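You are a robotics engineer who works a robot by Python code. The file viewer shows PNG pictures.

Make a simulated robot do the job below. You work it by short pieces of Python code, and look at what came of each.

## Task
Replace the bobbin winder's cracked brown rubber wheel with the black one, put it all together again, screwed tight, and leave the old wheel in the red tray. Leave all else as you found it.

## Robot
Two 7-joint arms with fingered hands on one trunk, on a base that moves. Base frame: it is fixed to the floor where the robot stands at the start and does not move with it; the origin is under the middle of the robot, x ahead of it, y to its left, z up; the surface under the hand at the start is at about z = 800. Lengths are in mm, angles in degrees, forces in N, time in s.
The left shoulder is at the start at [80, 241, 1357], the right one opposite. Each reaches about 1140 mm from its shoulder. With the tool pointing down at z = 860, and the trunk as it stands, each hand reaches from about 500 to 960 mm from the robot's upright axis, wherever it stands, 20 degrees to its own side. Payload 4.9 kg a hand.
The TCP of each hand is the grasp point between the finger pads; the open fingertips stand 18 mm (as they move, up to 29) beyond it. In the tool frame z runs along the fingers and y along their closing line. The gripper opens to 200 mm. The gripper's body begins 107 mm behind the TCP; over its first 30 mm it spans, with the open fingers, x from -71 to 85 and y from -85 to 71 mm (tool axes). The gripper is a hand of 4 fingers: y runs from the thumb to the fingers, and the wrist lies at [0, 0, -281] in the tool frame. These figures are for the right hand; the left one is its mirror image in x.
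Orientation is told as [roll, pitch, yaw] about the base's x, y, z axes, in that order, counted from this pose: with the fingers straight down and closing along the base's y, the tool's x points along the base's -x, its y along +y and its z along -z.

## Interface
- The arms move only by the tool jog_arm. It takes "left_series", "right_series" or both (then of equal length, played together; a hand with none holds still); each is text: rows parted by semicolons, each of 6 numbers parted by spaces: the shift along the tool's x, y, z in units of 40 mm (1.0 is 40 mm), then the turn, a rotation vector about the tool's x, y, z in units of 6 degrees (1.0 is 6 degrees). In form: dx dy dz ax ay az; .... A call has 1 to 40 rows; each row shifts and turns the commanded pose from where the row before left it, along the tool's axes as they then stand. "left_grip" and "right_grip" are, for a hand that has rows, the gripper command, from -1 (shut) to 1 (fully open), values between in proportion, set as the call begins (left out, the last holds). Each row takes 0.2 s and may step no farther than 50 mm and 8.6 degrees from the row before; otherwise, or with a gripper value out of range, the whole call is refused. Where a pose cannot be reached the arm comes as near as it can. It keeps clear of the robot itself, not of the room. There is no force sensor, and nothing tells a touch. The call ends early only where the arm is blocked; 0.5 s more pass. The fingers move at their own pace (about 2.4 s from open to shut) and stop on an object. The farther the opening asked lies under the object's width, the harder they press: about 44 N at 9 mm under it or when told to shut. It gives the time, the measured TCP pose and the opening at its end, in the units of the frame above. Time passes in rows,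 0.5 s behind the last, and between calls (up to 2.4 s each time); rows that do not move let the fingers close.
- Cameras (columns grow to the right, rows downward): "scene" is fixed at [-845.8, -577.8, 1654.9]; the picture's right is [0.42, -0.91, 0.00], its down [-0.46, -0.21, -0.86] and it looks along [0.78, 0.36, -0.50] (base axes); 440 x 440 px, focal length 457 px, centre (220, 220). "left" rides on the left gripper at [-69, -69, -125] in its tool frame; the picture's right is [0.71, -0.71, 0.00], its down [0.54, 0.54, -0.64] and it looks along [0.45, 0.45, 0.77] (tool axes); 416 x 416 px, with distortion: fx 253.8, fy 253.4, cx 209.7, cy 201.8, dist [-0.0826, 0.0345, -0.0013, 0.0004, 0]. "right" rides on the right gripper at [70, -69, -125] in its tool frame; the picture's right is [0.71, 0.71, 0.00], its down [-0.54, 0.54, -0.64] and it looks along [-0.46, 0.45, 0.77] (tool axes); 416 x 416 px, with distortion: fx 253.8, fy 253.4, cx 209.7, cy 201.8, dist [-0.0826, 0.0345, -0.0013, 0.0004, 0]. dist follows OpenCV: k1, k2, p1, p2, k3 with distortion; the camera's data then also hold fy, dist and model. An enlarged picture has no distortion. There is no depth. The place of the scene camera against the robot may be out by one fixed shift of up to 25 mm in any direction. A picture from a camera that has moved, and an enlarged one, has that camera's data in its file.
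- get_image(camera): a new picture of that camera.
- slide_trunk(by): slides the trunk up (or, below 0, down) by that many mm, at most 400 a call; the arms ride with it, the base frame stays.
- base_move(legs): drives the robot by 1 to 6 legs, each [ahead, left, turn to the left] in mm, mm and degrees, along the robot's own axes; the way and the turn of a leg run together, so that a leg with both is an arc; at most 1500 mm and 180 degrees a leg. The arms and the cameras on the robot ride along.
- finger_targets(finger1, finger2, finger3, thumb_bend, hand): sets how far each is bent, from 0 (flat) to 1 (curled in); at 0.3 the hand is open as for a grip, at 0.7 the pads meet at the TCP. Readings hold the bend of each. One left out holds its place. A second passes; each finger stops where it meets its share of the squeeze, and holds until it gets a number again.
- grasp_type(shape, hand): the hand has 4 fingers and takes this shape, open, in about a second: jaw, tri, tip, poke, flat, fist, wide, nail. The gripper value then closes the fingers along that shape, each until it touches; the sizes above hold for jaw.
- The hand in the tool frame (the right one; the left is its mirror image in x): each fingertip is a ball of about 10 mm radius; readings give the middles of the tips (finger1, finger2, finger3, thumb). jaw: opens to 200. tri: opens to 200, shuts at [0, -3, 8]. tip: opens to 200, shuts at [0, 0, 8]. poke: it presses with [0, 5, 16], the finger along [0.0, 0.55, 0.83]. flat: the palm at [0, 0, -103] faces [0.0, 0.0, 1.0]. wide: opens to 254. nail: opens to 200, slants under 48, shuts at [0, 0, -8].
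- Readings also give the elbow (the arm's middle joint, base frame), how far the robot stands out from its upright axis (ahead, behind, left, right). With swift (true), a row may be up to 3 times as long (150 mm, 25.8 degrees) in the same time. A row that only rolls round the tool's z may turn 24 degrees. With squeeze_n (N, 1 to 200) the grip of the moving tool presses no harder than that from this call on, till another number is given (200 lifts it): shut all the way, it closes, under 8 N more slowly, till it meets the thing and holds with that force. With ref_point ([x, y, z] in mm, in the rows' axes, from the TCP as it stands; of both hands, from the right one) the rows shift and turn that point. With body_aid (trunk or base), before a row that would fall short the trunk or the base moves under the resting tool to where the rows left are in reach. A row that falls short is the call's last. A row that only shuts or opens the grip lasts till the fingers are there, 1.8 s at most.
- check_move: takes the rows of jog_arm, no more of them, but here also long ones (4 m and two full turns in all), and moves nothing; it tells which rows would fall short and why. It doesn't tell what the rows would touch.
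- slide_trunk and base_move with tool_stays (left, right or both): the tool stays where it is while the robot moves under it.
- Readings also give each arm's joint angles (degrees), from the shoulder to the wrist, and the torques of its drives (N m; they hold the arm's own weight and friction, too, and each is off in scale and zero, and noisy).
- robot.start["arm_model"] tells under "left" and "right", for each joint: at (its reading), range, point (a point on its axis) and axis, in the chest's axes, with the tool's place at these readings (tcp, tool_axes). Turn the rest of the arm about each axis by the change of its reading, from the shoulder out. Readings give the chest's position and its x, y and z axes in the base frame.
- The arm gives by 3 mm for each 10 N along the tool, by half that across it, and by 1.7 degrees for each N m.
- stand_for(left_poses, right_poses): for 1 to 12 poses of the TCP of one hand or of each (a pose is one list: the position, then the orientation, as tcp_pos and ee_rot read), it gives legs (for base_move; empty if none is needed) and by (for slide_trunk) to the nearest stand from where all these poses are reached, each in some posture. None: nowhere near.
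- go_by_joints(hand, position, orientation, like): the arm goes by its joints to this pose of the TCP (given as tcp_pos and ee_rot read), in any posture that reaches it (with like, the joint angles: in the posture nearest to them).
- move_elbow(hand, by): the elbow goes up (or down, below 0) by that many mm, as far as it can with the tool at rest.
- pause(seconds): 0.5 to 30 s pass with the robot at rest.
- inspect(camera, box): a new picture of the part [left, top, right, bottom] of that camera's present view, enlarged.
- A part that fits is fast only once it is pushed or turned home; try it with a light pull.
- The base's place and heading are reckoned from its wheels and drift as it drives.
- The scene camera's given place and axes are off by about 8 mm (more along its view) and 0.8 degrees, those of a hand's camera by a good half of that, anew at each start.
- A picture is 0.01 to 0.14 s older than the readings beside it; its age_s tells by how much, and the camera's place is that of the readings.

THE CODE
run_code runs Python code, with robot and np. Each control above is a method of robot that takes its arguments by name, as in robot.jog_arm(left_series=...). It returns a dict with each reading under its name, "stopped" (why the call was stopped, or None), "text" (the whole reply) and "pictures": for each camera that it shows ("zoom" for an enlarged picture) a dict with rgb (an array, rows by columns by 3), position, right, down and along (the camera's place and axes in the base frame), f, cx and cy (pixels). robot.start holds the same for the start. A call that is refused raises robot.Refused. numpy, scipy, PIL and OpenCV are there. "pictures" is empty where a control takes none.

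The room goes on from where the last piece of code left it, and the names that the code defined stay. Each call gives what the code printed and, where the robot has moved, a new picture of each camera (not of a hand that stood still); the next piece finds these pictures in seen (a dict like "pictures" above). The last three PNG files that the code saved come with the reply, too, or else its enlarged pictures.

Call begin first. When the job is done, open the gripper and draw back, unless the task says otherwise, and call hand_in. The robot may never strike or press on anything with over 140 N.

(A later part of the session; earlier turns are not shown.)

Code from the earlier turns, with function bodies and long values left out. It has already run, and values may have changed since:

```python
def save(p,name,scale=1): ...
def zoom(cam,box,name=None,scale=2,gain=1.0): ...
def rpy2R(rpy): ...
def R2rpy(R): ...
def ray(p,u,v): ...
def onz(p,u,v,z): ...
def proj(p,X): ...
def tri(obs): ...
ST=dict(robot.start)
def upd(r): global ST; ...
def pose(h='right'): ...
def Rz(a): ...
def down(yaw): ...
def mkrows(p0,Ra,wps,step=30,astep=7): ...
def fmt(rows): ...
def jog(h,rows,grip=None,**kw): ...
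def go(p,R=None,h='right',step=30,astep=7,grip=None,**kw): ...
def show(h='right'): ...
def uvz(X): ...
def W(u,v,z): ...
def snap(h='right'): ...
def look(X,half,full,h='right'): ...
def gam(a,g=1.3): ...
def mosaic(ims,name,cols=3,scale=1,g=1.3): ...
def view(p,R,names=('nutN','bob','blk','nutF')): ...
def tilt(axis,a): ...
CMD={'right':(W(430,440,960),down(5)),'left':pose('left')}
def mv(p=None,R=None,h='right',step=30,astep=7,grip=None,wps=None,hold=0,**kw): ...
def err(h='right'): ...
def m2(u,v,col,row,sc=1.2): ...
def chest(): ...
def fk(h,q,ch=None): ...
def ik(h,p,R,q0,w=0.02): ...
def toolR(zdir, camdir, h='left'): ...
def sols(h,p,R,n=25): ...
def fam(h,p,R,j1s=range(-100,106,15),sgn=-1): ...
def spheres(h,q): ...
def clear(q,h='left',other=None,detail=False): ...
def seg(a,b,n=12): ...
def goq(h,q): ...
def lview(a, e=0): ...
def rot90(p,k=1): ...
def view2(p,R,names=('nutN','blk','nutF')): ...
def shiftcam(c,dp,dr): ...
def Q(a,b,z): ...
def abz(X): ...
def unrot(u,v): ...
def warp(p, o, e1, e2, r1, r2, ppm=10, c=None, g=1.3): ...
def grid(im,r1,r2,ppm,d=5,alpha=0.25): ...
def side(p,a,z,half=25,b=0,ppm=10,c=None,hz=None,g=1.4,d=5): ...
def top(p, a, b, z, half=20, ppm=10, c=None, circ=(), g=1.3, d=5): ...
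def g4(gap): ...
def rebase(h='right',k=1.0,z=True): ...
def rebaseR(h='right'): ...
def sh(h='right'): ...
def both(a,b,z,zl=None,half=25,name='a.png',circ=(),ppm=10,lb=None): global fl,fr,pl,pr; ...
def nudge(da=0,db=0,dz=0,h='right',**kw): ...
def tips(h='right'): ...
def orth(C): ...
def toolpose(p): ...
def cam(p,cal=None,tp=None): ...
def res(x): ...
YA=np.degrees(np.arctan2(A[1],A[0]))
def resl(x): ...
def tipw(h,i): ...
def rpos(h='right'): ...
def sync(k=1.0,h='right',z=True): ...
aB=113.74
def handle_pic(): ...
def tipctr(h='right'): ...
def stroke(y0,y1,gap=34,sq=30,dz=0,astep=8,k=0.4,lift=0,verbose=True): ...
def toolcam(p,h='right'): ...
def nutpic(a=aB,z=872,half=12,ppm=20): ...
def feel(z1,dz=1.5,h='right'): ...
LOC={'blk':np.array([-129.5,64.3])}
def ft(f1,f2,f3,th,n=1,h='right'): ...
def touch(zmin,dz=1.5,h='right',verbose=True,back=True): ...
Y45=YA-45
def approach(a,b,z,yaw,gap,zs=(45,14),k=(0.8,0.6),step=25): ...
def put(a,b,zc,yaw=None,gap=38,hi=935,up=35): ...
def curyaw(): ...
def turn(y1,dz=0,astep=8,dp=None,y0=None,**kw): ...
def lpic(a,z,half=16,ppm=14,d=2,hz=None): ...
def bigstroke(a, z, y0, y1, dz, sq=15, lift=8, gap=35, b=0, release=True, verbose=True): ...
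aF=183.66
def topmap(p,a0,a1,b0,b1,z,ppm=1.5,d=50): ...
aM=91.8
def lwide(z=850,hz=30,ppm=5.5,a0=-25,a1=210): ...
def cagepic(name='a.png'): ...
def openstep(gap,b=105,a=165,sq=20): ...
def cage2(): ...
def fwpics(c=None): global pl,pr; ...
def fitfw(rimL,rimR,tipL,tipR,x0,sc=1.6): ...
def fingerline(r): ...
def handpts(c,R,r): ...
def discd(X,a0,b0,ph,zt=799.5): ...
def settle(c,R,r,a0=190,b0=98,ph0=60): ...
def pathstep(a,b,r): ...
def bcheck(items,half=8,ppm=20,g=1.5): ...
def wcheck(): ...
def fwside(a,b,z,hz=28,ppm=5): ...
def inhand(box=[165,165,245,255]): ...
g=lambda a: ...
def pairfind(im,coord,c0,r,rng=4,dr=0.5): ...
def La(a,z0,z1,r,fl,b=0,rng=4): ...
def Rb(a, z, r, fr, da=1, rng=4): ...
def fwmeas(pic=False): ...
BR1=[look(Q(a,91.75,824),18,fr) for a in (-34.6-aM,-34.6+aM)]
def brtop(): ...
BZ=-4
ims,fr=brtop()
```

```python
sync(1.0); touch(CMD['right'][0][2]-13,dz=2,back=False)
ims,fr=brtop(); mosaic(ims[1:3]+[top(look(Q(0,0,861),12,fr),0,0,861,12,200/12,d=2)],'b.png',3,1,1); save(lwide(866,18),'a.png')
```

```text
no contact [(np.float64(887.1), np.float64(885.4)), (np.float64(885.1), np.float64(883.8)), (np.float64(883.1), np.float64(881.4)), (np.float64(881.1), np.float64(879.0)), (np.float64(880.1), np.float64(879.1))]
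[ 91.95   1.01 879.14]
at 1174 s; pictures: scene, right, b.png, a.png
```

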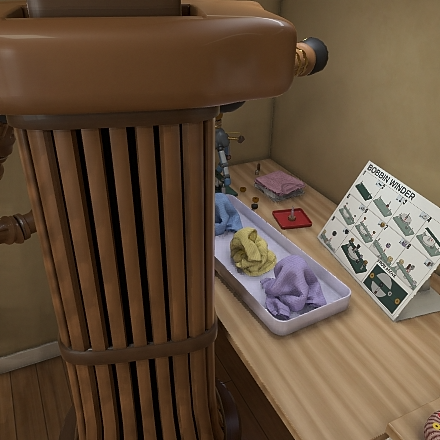

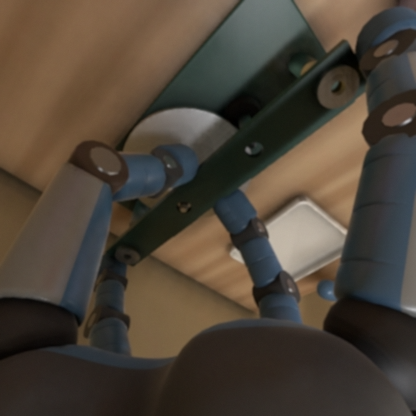

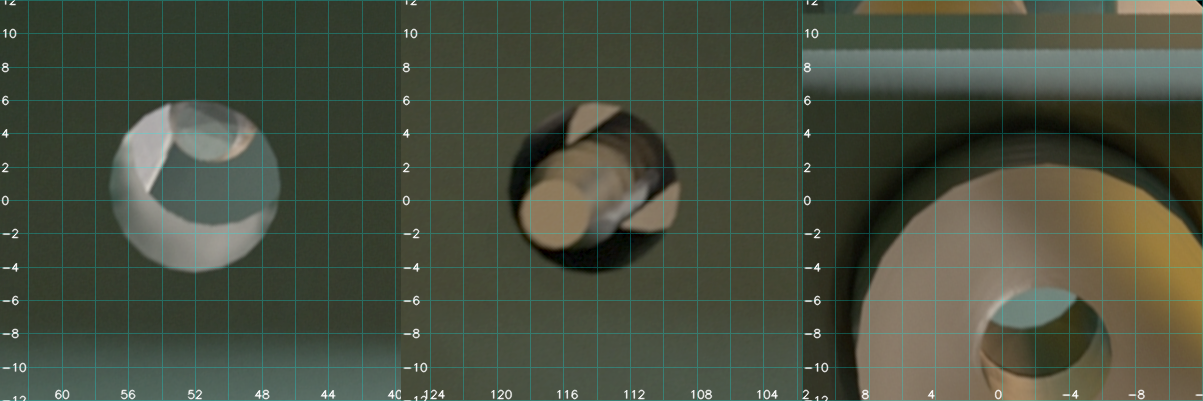

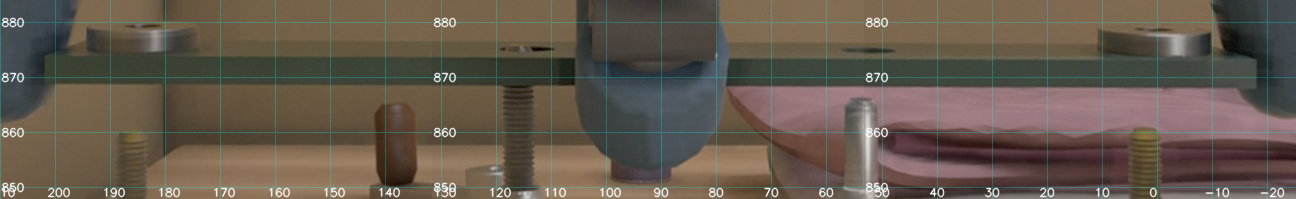

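```python
import inspect as _i
print(abz(rpos()), abz(CMD['right'][0]), ST['right_finger_gap'])
nudge(1.1,-0.8,-2.5); nudge(0,0,-2.5)
ims,fr=brtop(); mosaic(ims,'b.png',4,1,1)
save(lwide(862,28),'a.png'); save(fr,'c.png',2)
```

```text
[ 91.95   1.01 879.14] [ 92.7    0.55 880.07] 26.4
[ 91.44  -0.23 873.99]
at 1175 s; pictures: scene, right, b.png, a.png, c.png
```

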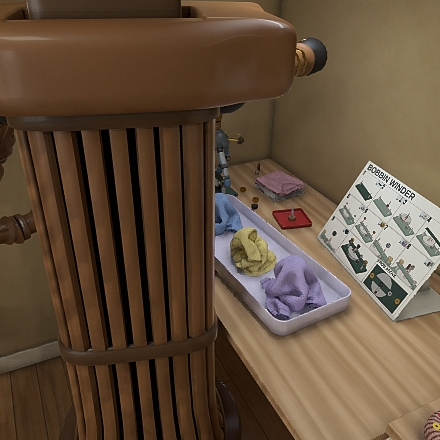

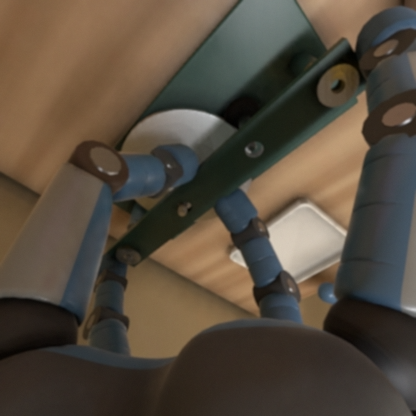

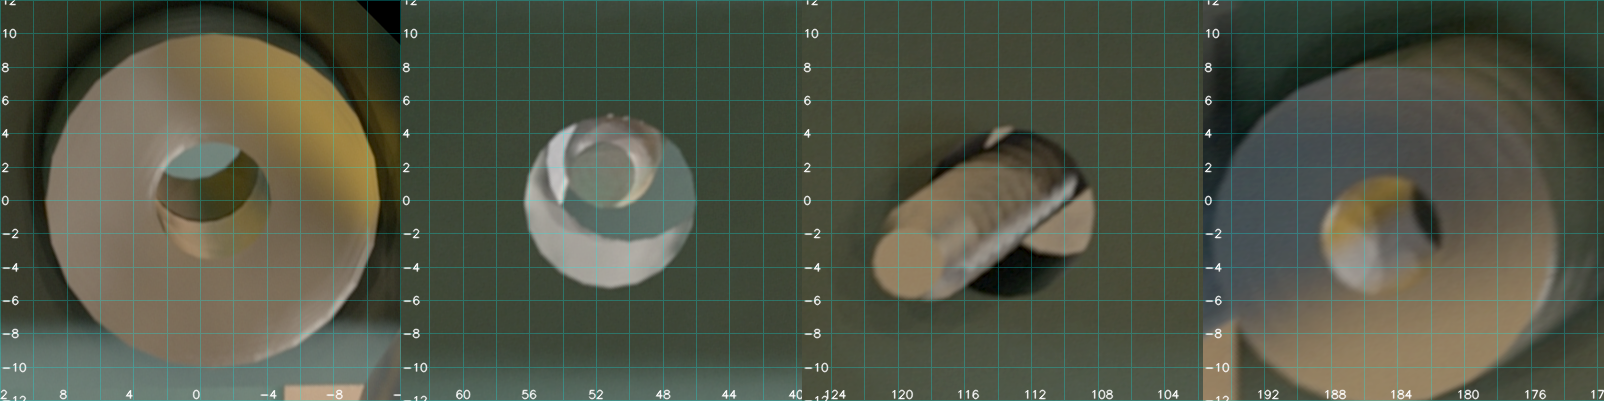

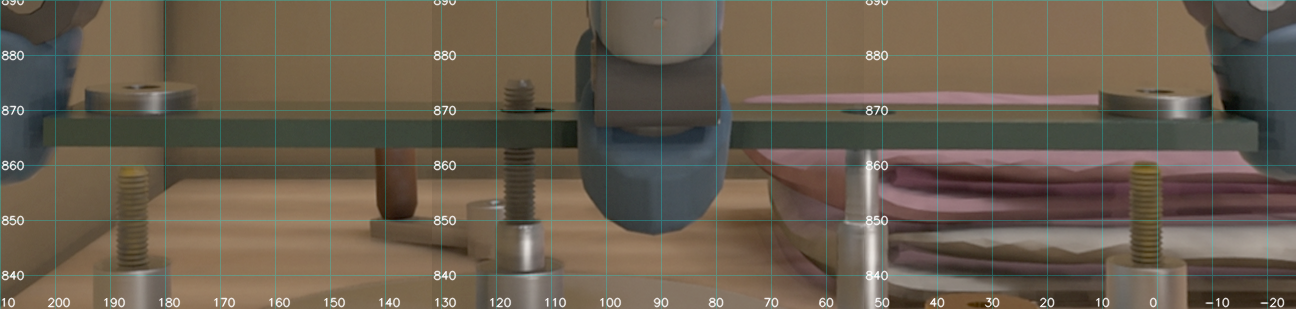

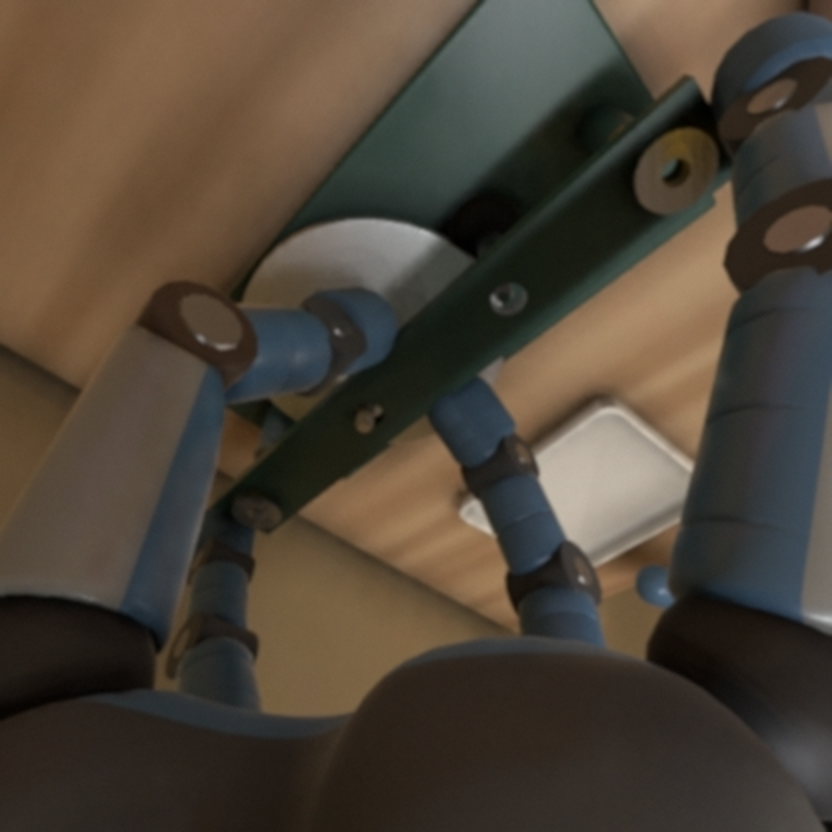

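```python
nudge(1.6,0,-1.0)
def wcheck(z,name='a.png'):
    fl=snap('left')
    ims=[side(look(Q(a,0,z),17,fl,'left'),a,z,15,ppm=13,g=1.6,d=2) for a in (aF+2,aB+2,53,1.5)]
    mosaic(ims,name,4,1,1)
wcheck(865)
ims,fr=brtop(); mosaic(ims,'b.png',4,1,1)
```

```text
[ 92.93   0.19 874.55]
at 1176 s; pictures: scene, a.png, b.png
```

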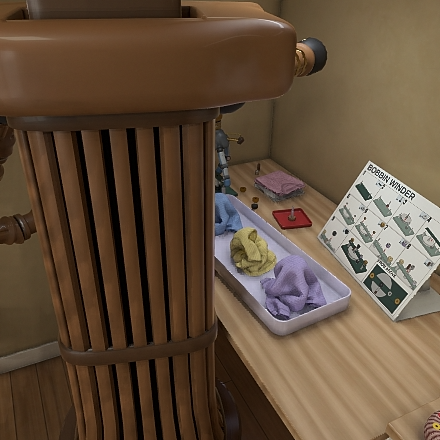

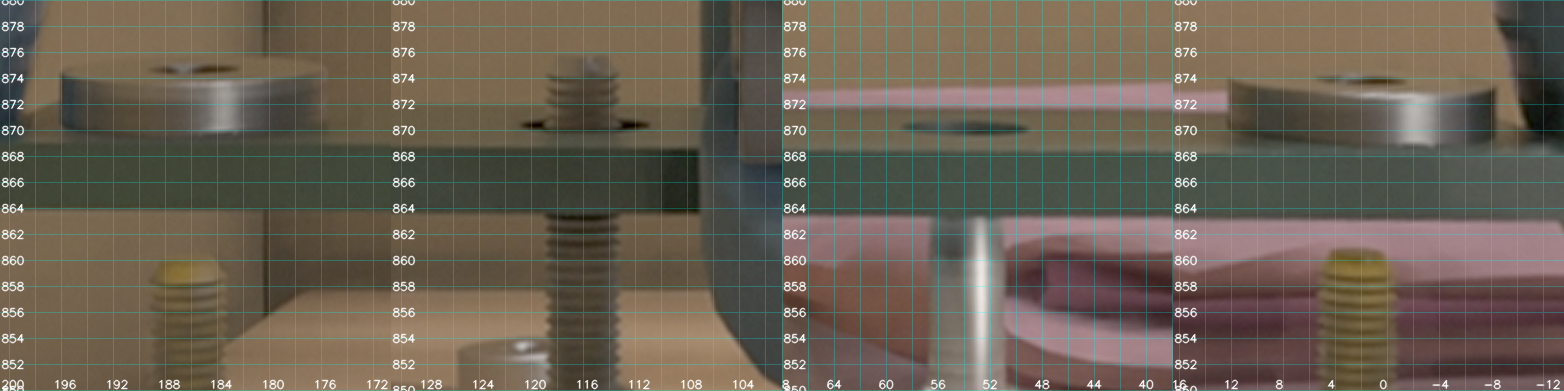

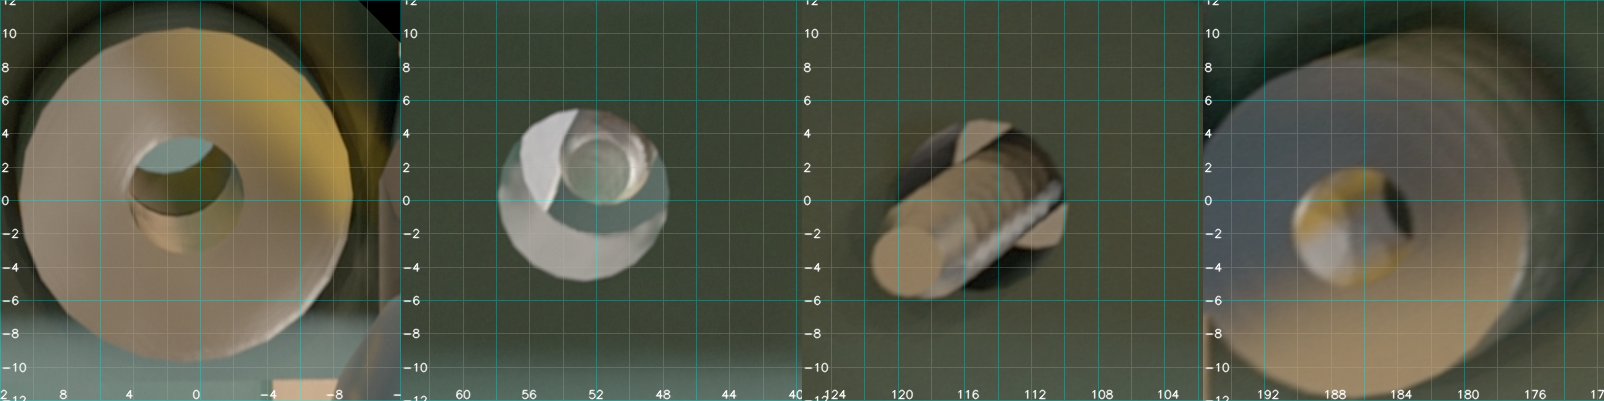

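```python
for i in range(5):
    nudge(dz=-1.5); print(abz(rpos()),abz(CMD['right'][0]))
wcheck(860)
ims,fr=brtop(); mosaic(ims,'b.png',4,1,1)
```

```text
[ 93.52   0.46 871.92] [ 95.4   -0.25 872.57]
[ 93.94  -0.39 870.27] [ 95.4   -0.25 871.07]
[ 93.66  -0.08 868.96] [ 95.4   -0.25 869.57]
[ 93.59  -0.01 868.58] [ 95.4   -0.25 868.07]
[ 94.05  -0.97 867.23] [ 95.4   -0.25 866.57]
[ 94.05  -0.97 867.23]
at 1178 s; pictures: scene, right, a.png, b.png
```

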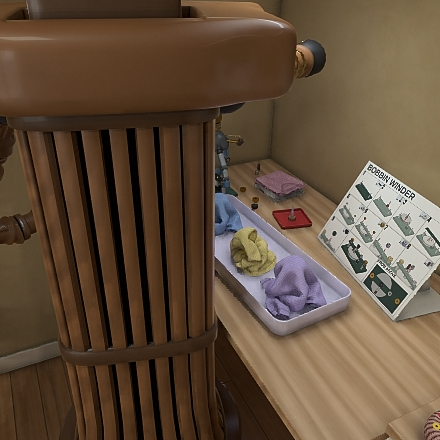

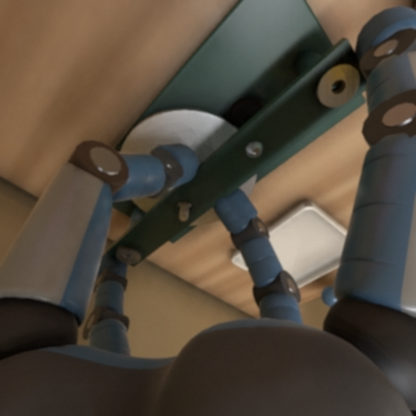

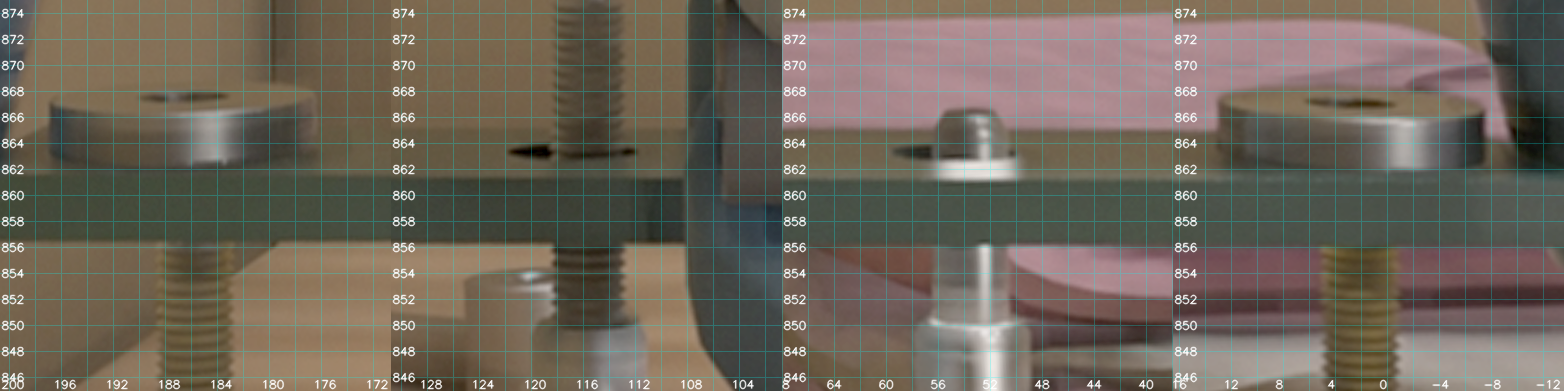

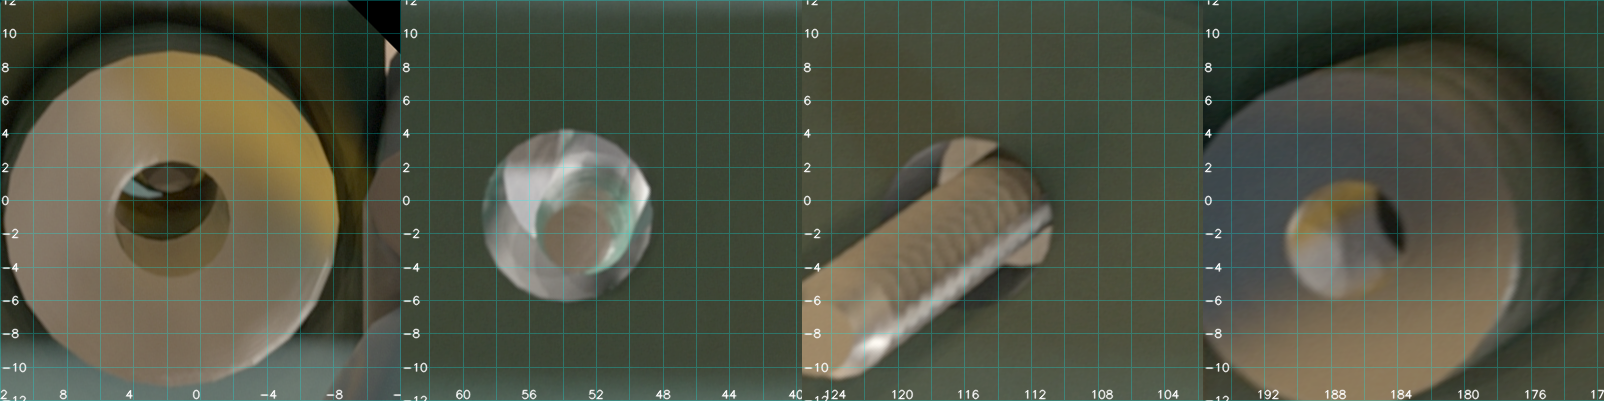

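```python
nudge(-1.2,0.2,-1.0); print(abz(rpos()),abz(CMD['right'][0]))
for i in range(3):
    nudge(dz=-1.3); print(abz(rpos()),abz(CMD['right'][0]))
wcheck(856)
ims,fr=brtop(); mosaic(ims,'b.png',4,1,1)
```

```text
[ 93.42  -0.98 866.76] [ 94.2   -0.05 865.57]
[ 94.9    0.15 864.63] [ 94.2   -0.05 864.27]
[ 94.07  -0.87 863.41] [ 94.2   -0.05 862.97]
[ 93.52  -0.73 861.89] [ 94.2   -0.05 861.67]
[ 93.52  -0.73 861.89]
at 1180 s; pictures: scene, right, a.png, b.png
```

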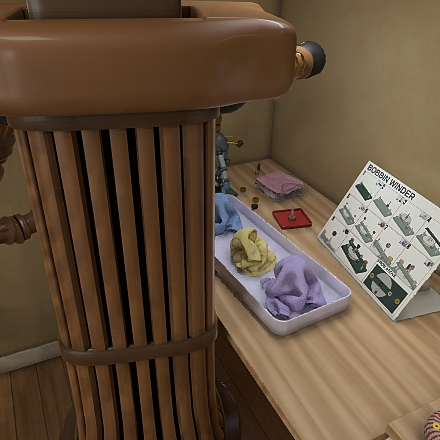

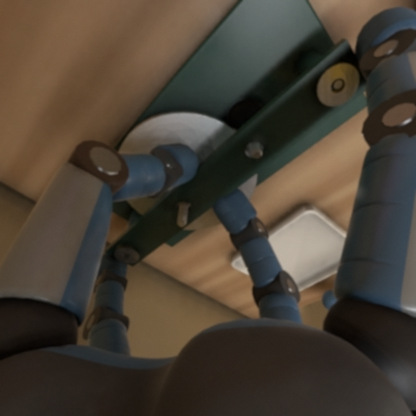

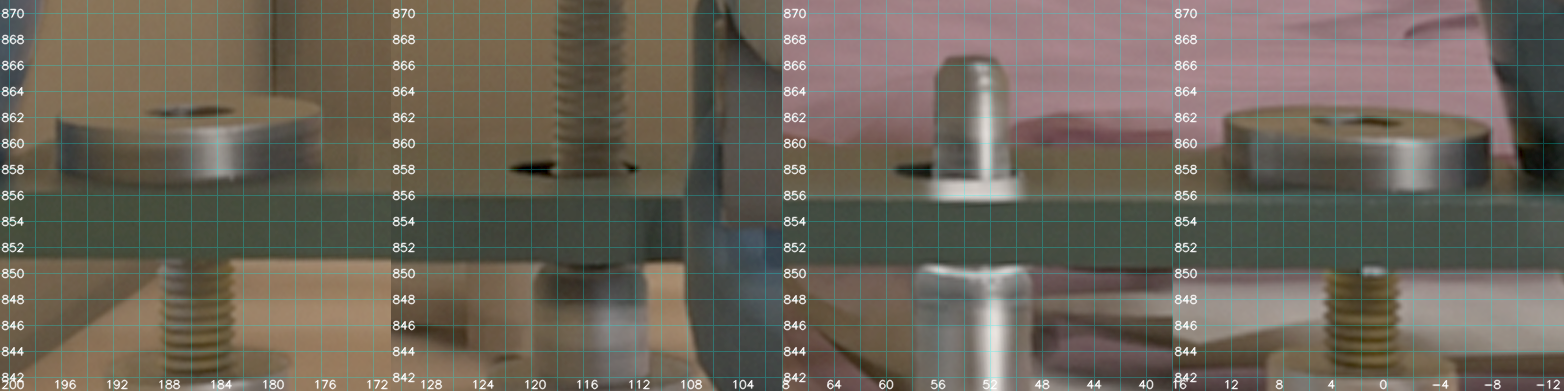

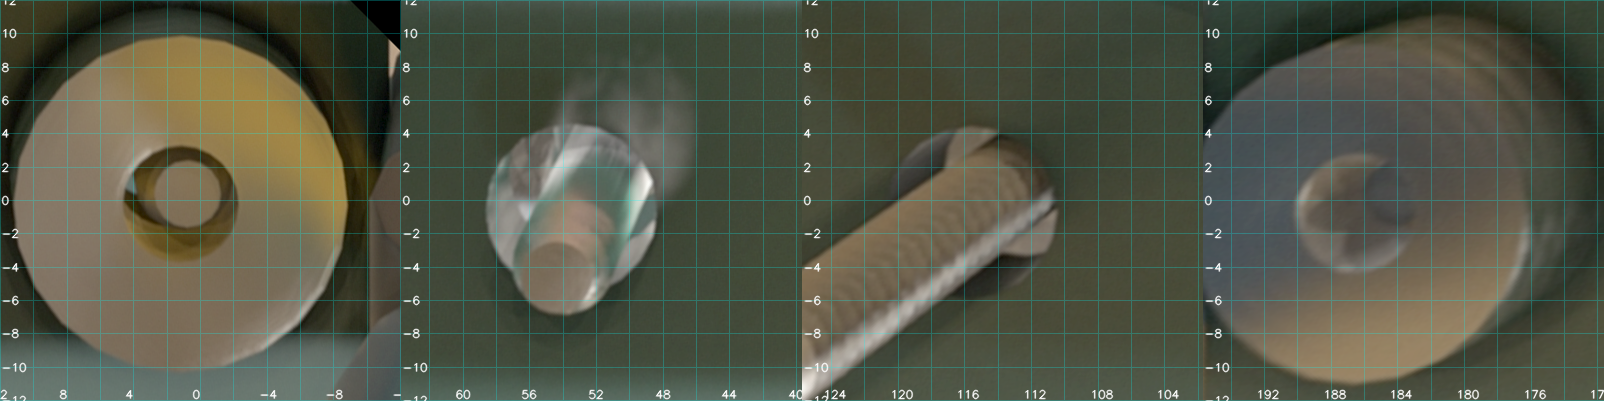

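```python
nudge(-1.3,0.3,-0.3); print(abz(rpos()),abz(CMD['right'][0]))
z=touch(848.5,dz=1.3)
print(abz(rpos()),abz(CMD['right'][0]))
wcheck(852)
ims,fr=brtop(); mosaic(ims,'b.png',4,1,1)
```

```text
[ 92.82  -1.22 861.38] [ 92.9    0.25 861.37]
no contact [(np.float64(853.6), np.float64(852.4)), (np.float64(852.3), np.float64(851.7)), (np.float64(851.0), np.float64(851.5)), (np.float64(849.7), np.float64(850.5)), (np.float64(848.5), np.float64(850.6))]
[ 92.34  -0.78 850.65] [ 92.9    0.25 848.5 ]
[ 92.34  -0.78 850.65]
at 1186 s; pictures: scene, right, a.png, b.png
```

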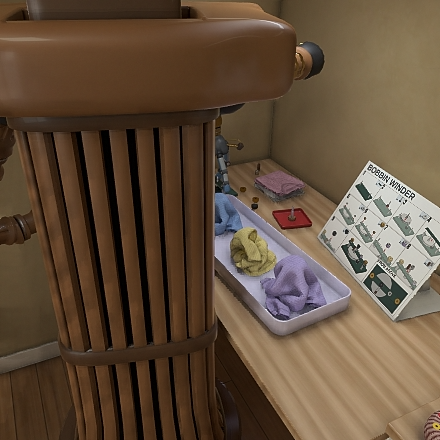

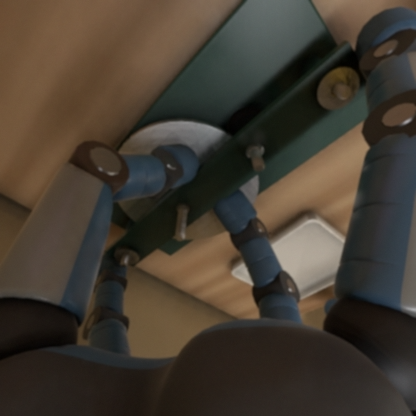

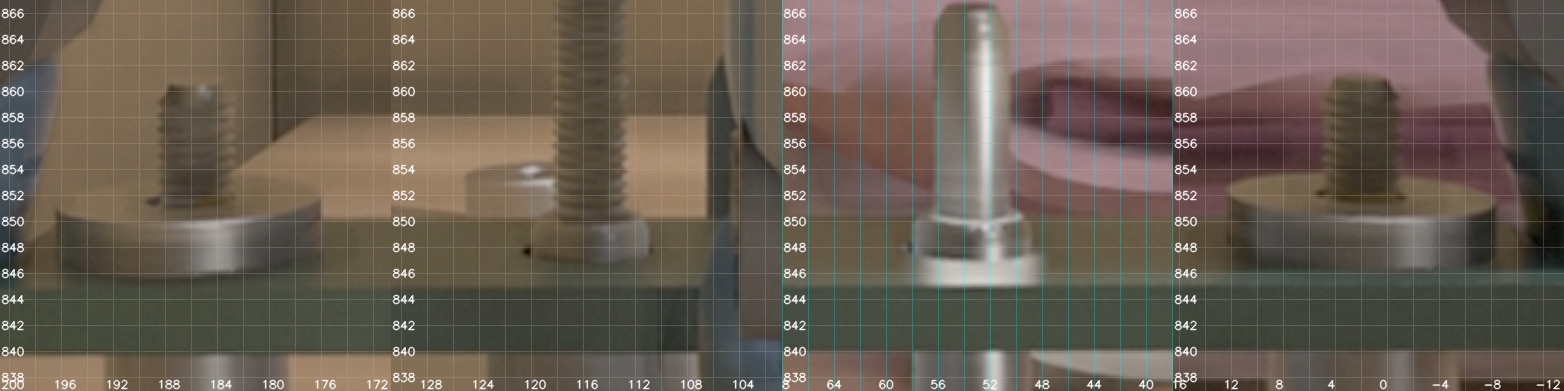

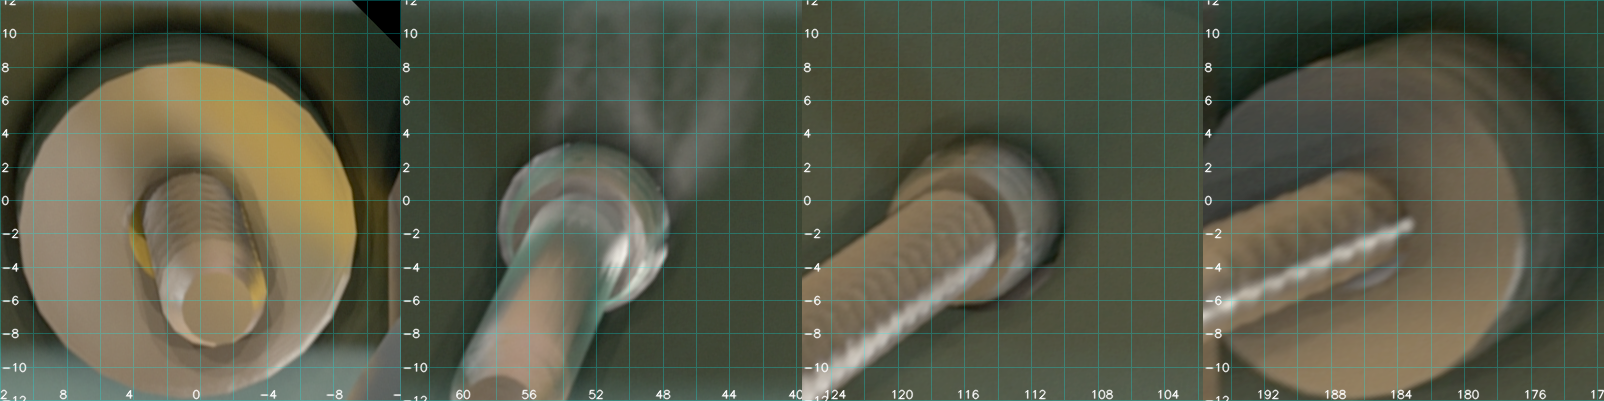

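```python
nudge(dz=2.5); mv(grip=g4(46)); print(ST['right_fingertips'], abz(rpos()))
nudge(dz=2); print(abz(rpos()))
save(lwide(858,28,a0=-40,a1=225,ppm=5),'a.png')
```

```text
[[143.0, -0.1, -11.0], [0.2, 33.4, 8.6], [-142.1, 0.0, -9.8], [-0.2, -33.4, 8.3]] [ 91.45   0.22 850.89]
[ 91.51   0.81 853.25]
at 1189 s; pictures: scene, right, a.png
```

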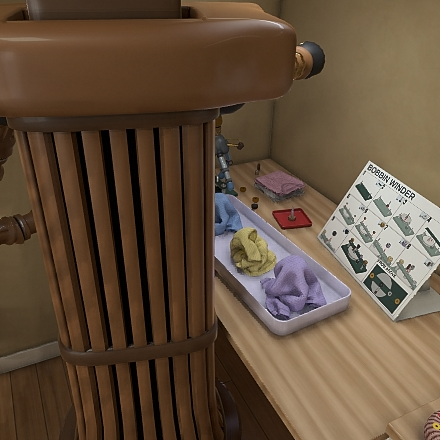

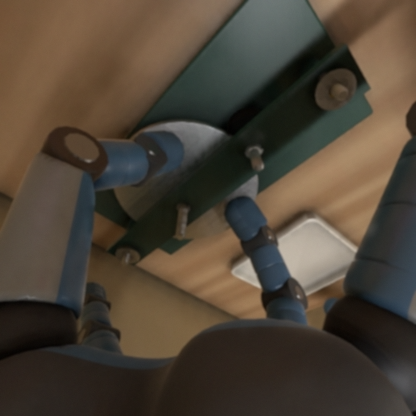

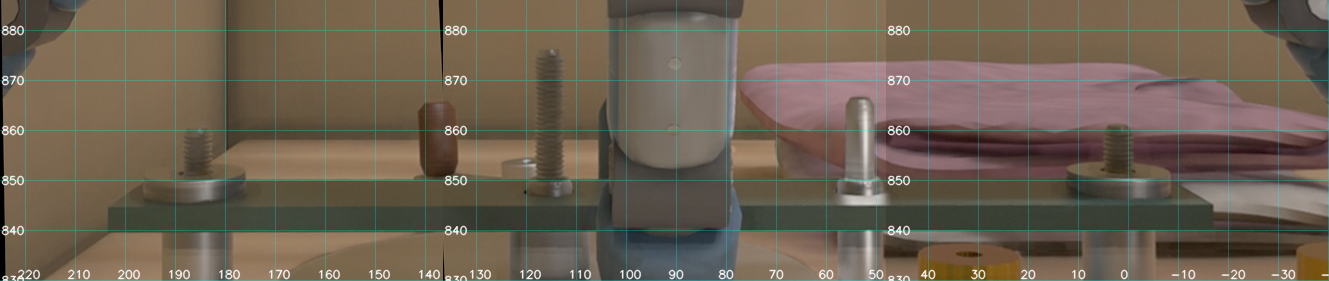

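```python
nudge(dz=30,step=10); mv(Q(60,10,960),step=25); 
upd(robot.grasp_type(shape='jaw',hand='right')); mv(Q(9.8,94.2,900),down(Y45),grip=g4(38),step=22); mv(grip=g4(38)); print(sync(0.8))
fr=snap(); 
ims=[top(look(Q(a,b,815.8),25,fr),a,b,815.8,22,10,circ=[(a,b,12.5),(a,b,3)]) for a,b in (LOC['n2'],LOC['n1'])]
mosaic(ims,'a.png',2,1,1); save(fr,'c.png',2); print(ST['right_fingertips'])
```

```text
[-0.42 -0.31 -1.84]
[[30.0, 0.0, 8.1], [0.0, 30.0, 8.0], [-30.3, 0.4, 8.2], [0.7, -33.1, 7.8]]
at 1195 s; pictures: scene, right, a.png, c.png
```

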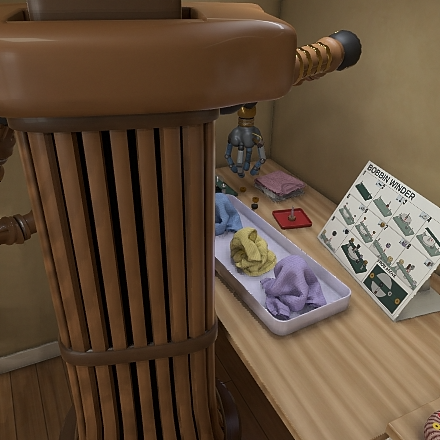

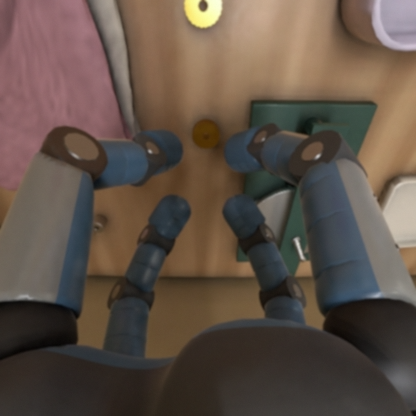

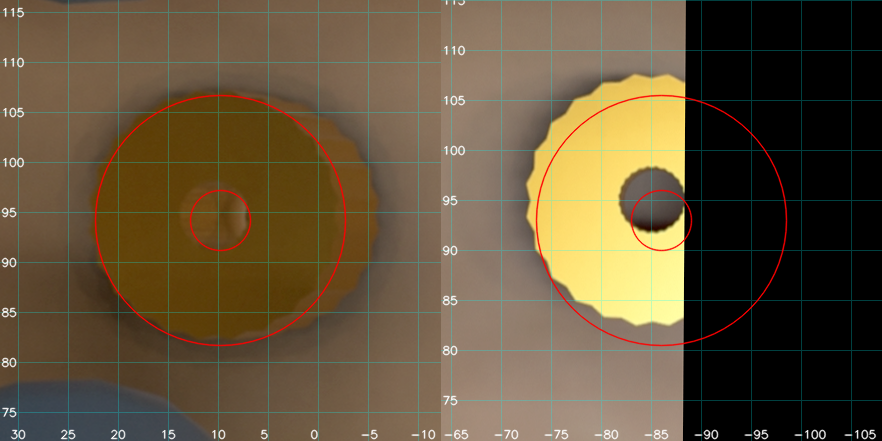

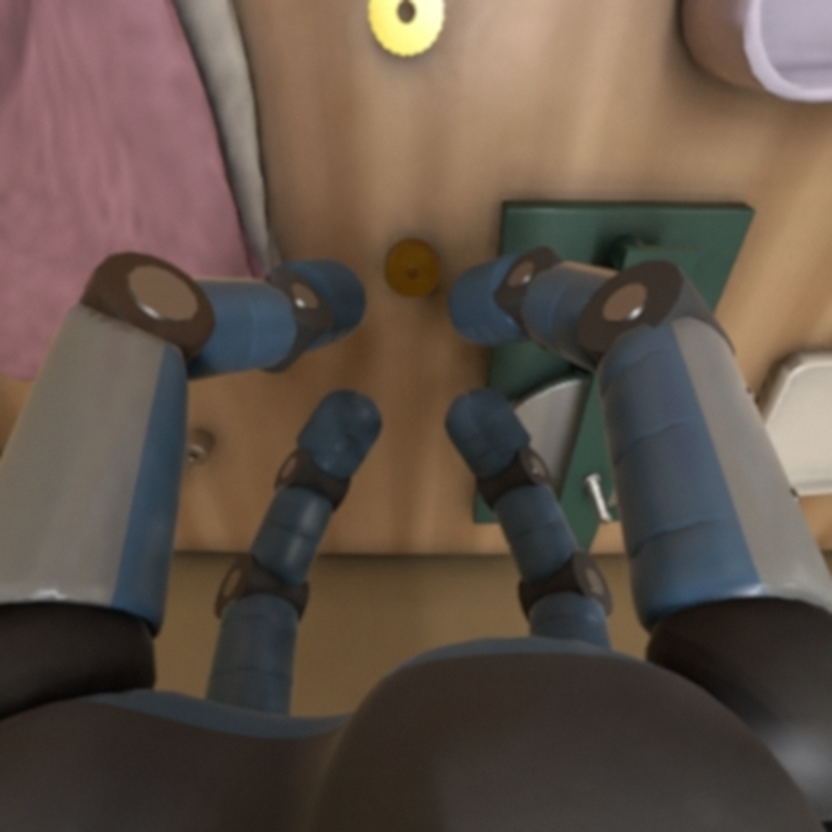

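```python
approach(10.2,94.6,819.6,Y45,37)
mv(grip=-1,squeeze_n=18); print(ST['right_fingertips'],ST['right_finger_gap'],abz(rpos()))
nudge(dz=24,step=8); print(ST['right_finger_gap'])
mv(Q(10,94,915),step=20); mv(Q(aF,0,915),step=25); print(sync(0.8)); mv(Q(aF,0,890),step=12); print(sync(0.6)); print(abz(rpos()),ST['right_finger_gap'])
both(aF,0,rpos()[2]-3.5,zl=868,half=24)
```

```text
approach [-0.1   0.51 -0.74] [-1.44 -2.02 -0.03] [-0.31 -0.58  0.63]
[[17.8, 0.0, 7.3], [0.0, 19.2, 8.5], [-18.9, 0.3, 7.1], [-0.6, -16.9, 6.9]] 18.8 [  9.77  94.03 820.32]
18.8
[0.94 1.31 1.14]
[ 0.56 -1.64  0.17]
[184.22  -1.64 890.17] 18.8
at 1205 s; pictures: scene, right, a.png
```

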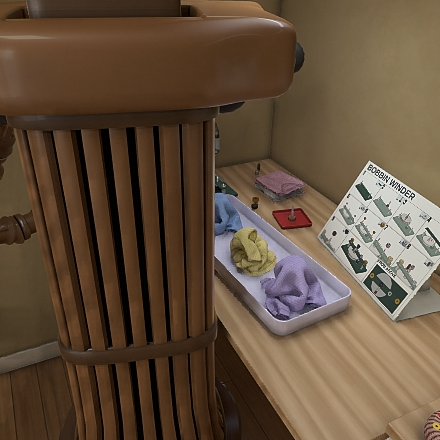

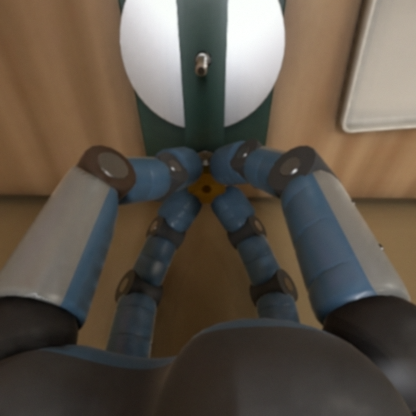

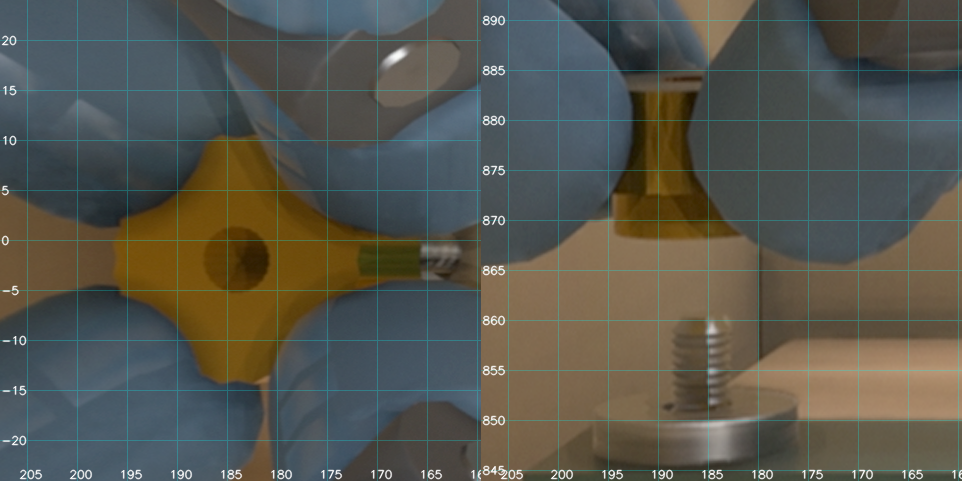

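```python
nudge(0,0,-5.5,step=6)
def ncheck(a,zt,zl=864,name='a.png'):
    fr=snap(); print(abz(rpos()),abz(CMD['right'][0]))
    i1=top(look(Q(a-6,0,zt),24,fr),a-6,0,zt,20,12,d=2,g=1.6)
    i2=top(look(Q(a-50,0,849),60,fr),a-50,0,849,60,4,d=10,g=1.5)
    i3=lpic(a+2,zl,16,15)
    mosaic([i1,i2,i3],name,3,1,1)
ncheck(aF,rpos()[2]-5.3)
```

```text
[182.55  -2.23 884.74] [183.99  -0.98 884.6 ]
at 1205 s; pictures: scene, right, a.png
```

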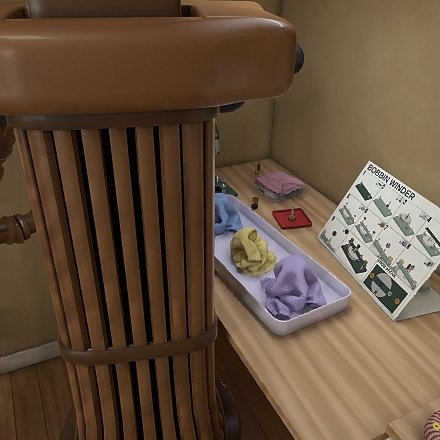

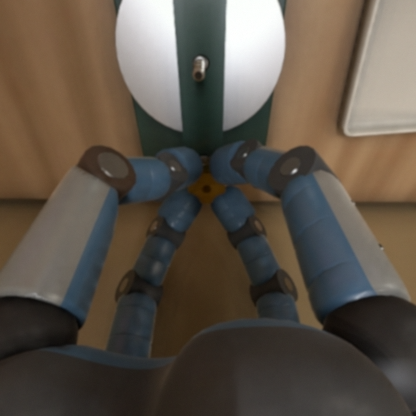

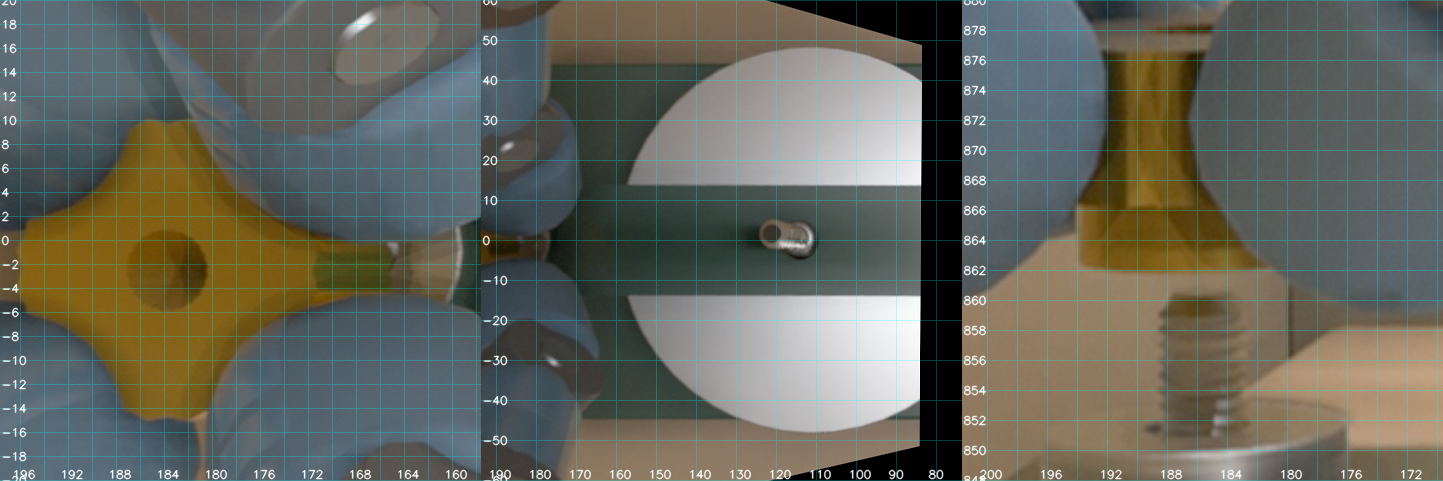

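```python
nudge(0,2.5,0)
ncheck(aF,rpos()[2]-5.3)
```

```text
[182.66   0.8  884.29] [183.99   1.52 884.6 ]
at 1206 s; pictures: scene, a.png
```

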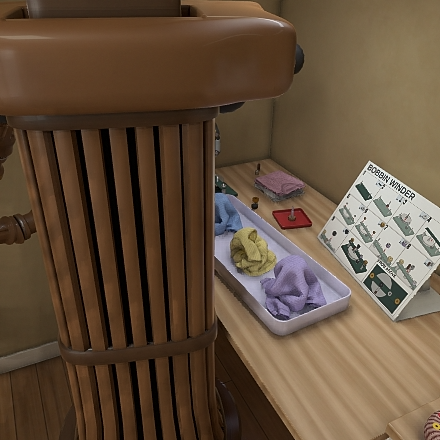

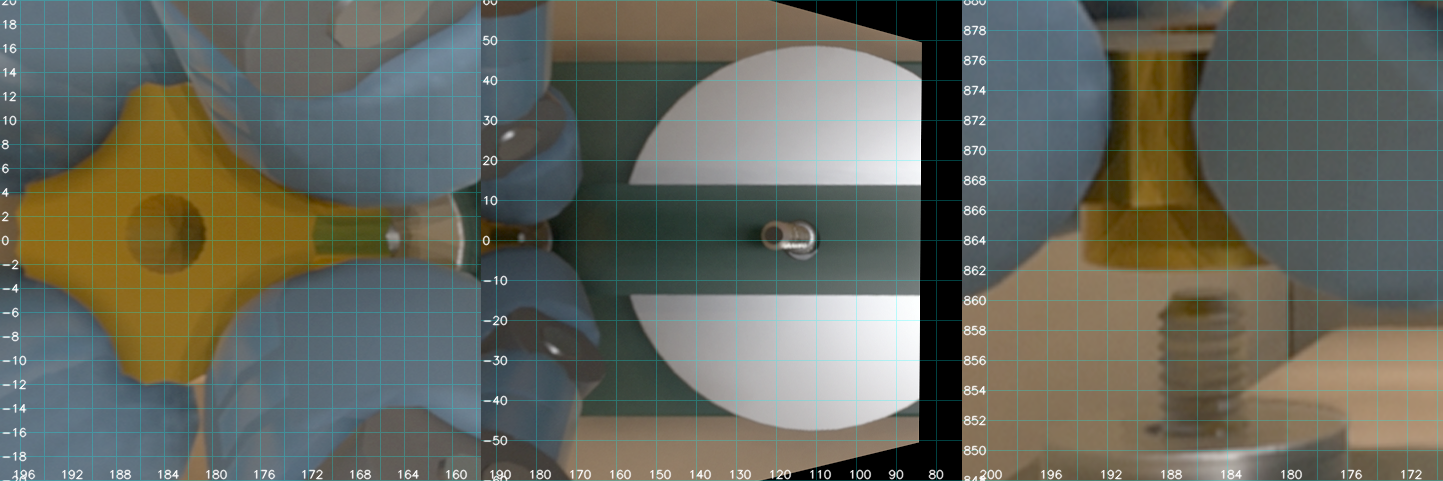

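```python
z=touch(872.5,dz=1.3)
ncheck(aF,rpos()[2]-5.3,zl=860)
```

```text
no contact [(np.float64(876.8), np.float64(876.3)), (np.float64(875.5), np.float64(876.1)), (np.float64(874.2), np.float64(876.0)), (np.float64(872.9), np.float64(875.0)), (np.float64(872.5), np.float64(875.1))]
[183.1    1.4  875.08] [183.99   1.52 872.5 ]
at 1211 s; pictures: scene, right, a.png
```

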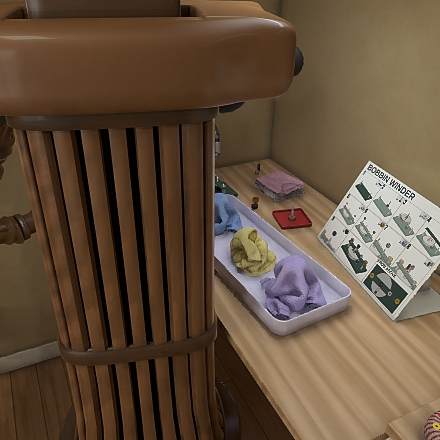

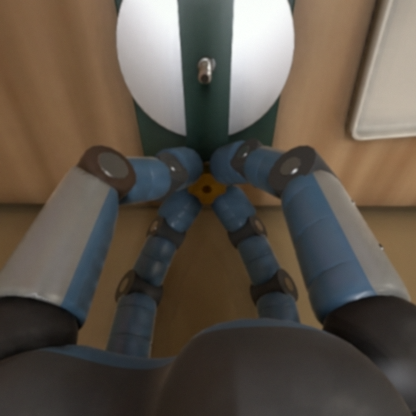

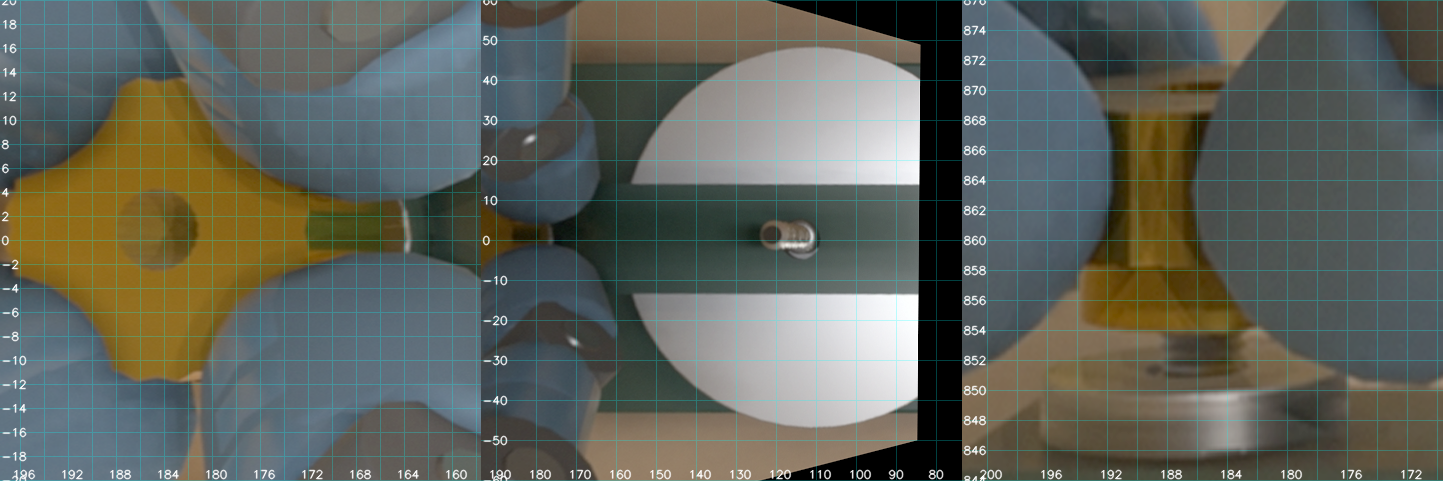

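```python
nudge(dz=1.6)
turn(YA-135,dz=-0.3); print(abz(rpos()),ST['right_ee_rot'],ST['right_joint torques'][-1])
mv(grip=g4(35))
p1=lpic(aF+2,860,16,15)
bigstroke(aF-0.5,873.5,YA+45,YA-135,-0.6,sq=15,b=0.3)
p2=lpic(aF+2,860,16,15)
bigstroke(aF-0.5,873.0,YA+45,YA-135,-0.6,sq=15,b=0.3)
p3=lpic(aF+2,860,16,15)
mosaic([p1,p2,p3],'a.png',3,1,1)
```

```text
[183.75  -0.26 875.41] [-0.5, 0.1, -82.8] 0.18
at [182.65   0.71 873.92] ctr [ 1.17 -0.25] end [184.54   0.67 873.04] -82.7 gap 19.8 tq7 0.15 lat [0.0, -0.3, -0.1]
at [181.6    0.76 873.67] ctr [2.79 0.04] end [185.49   0.68 872.64] -83.1 gap 19.3 tq7 0.18 lat [0.5, -0.3, 0.2]
at 1238 s; pictures: scene, right, a.png
```

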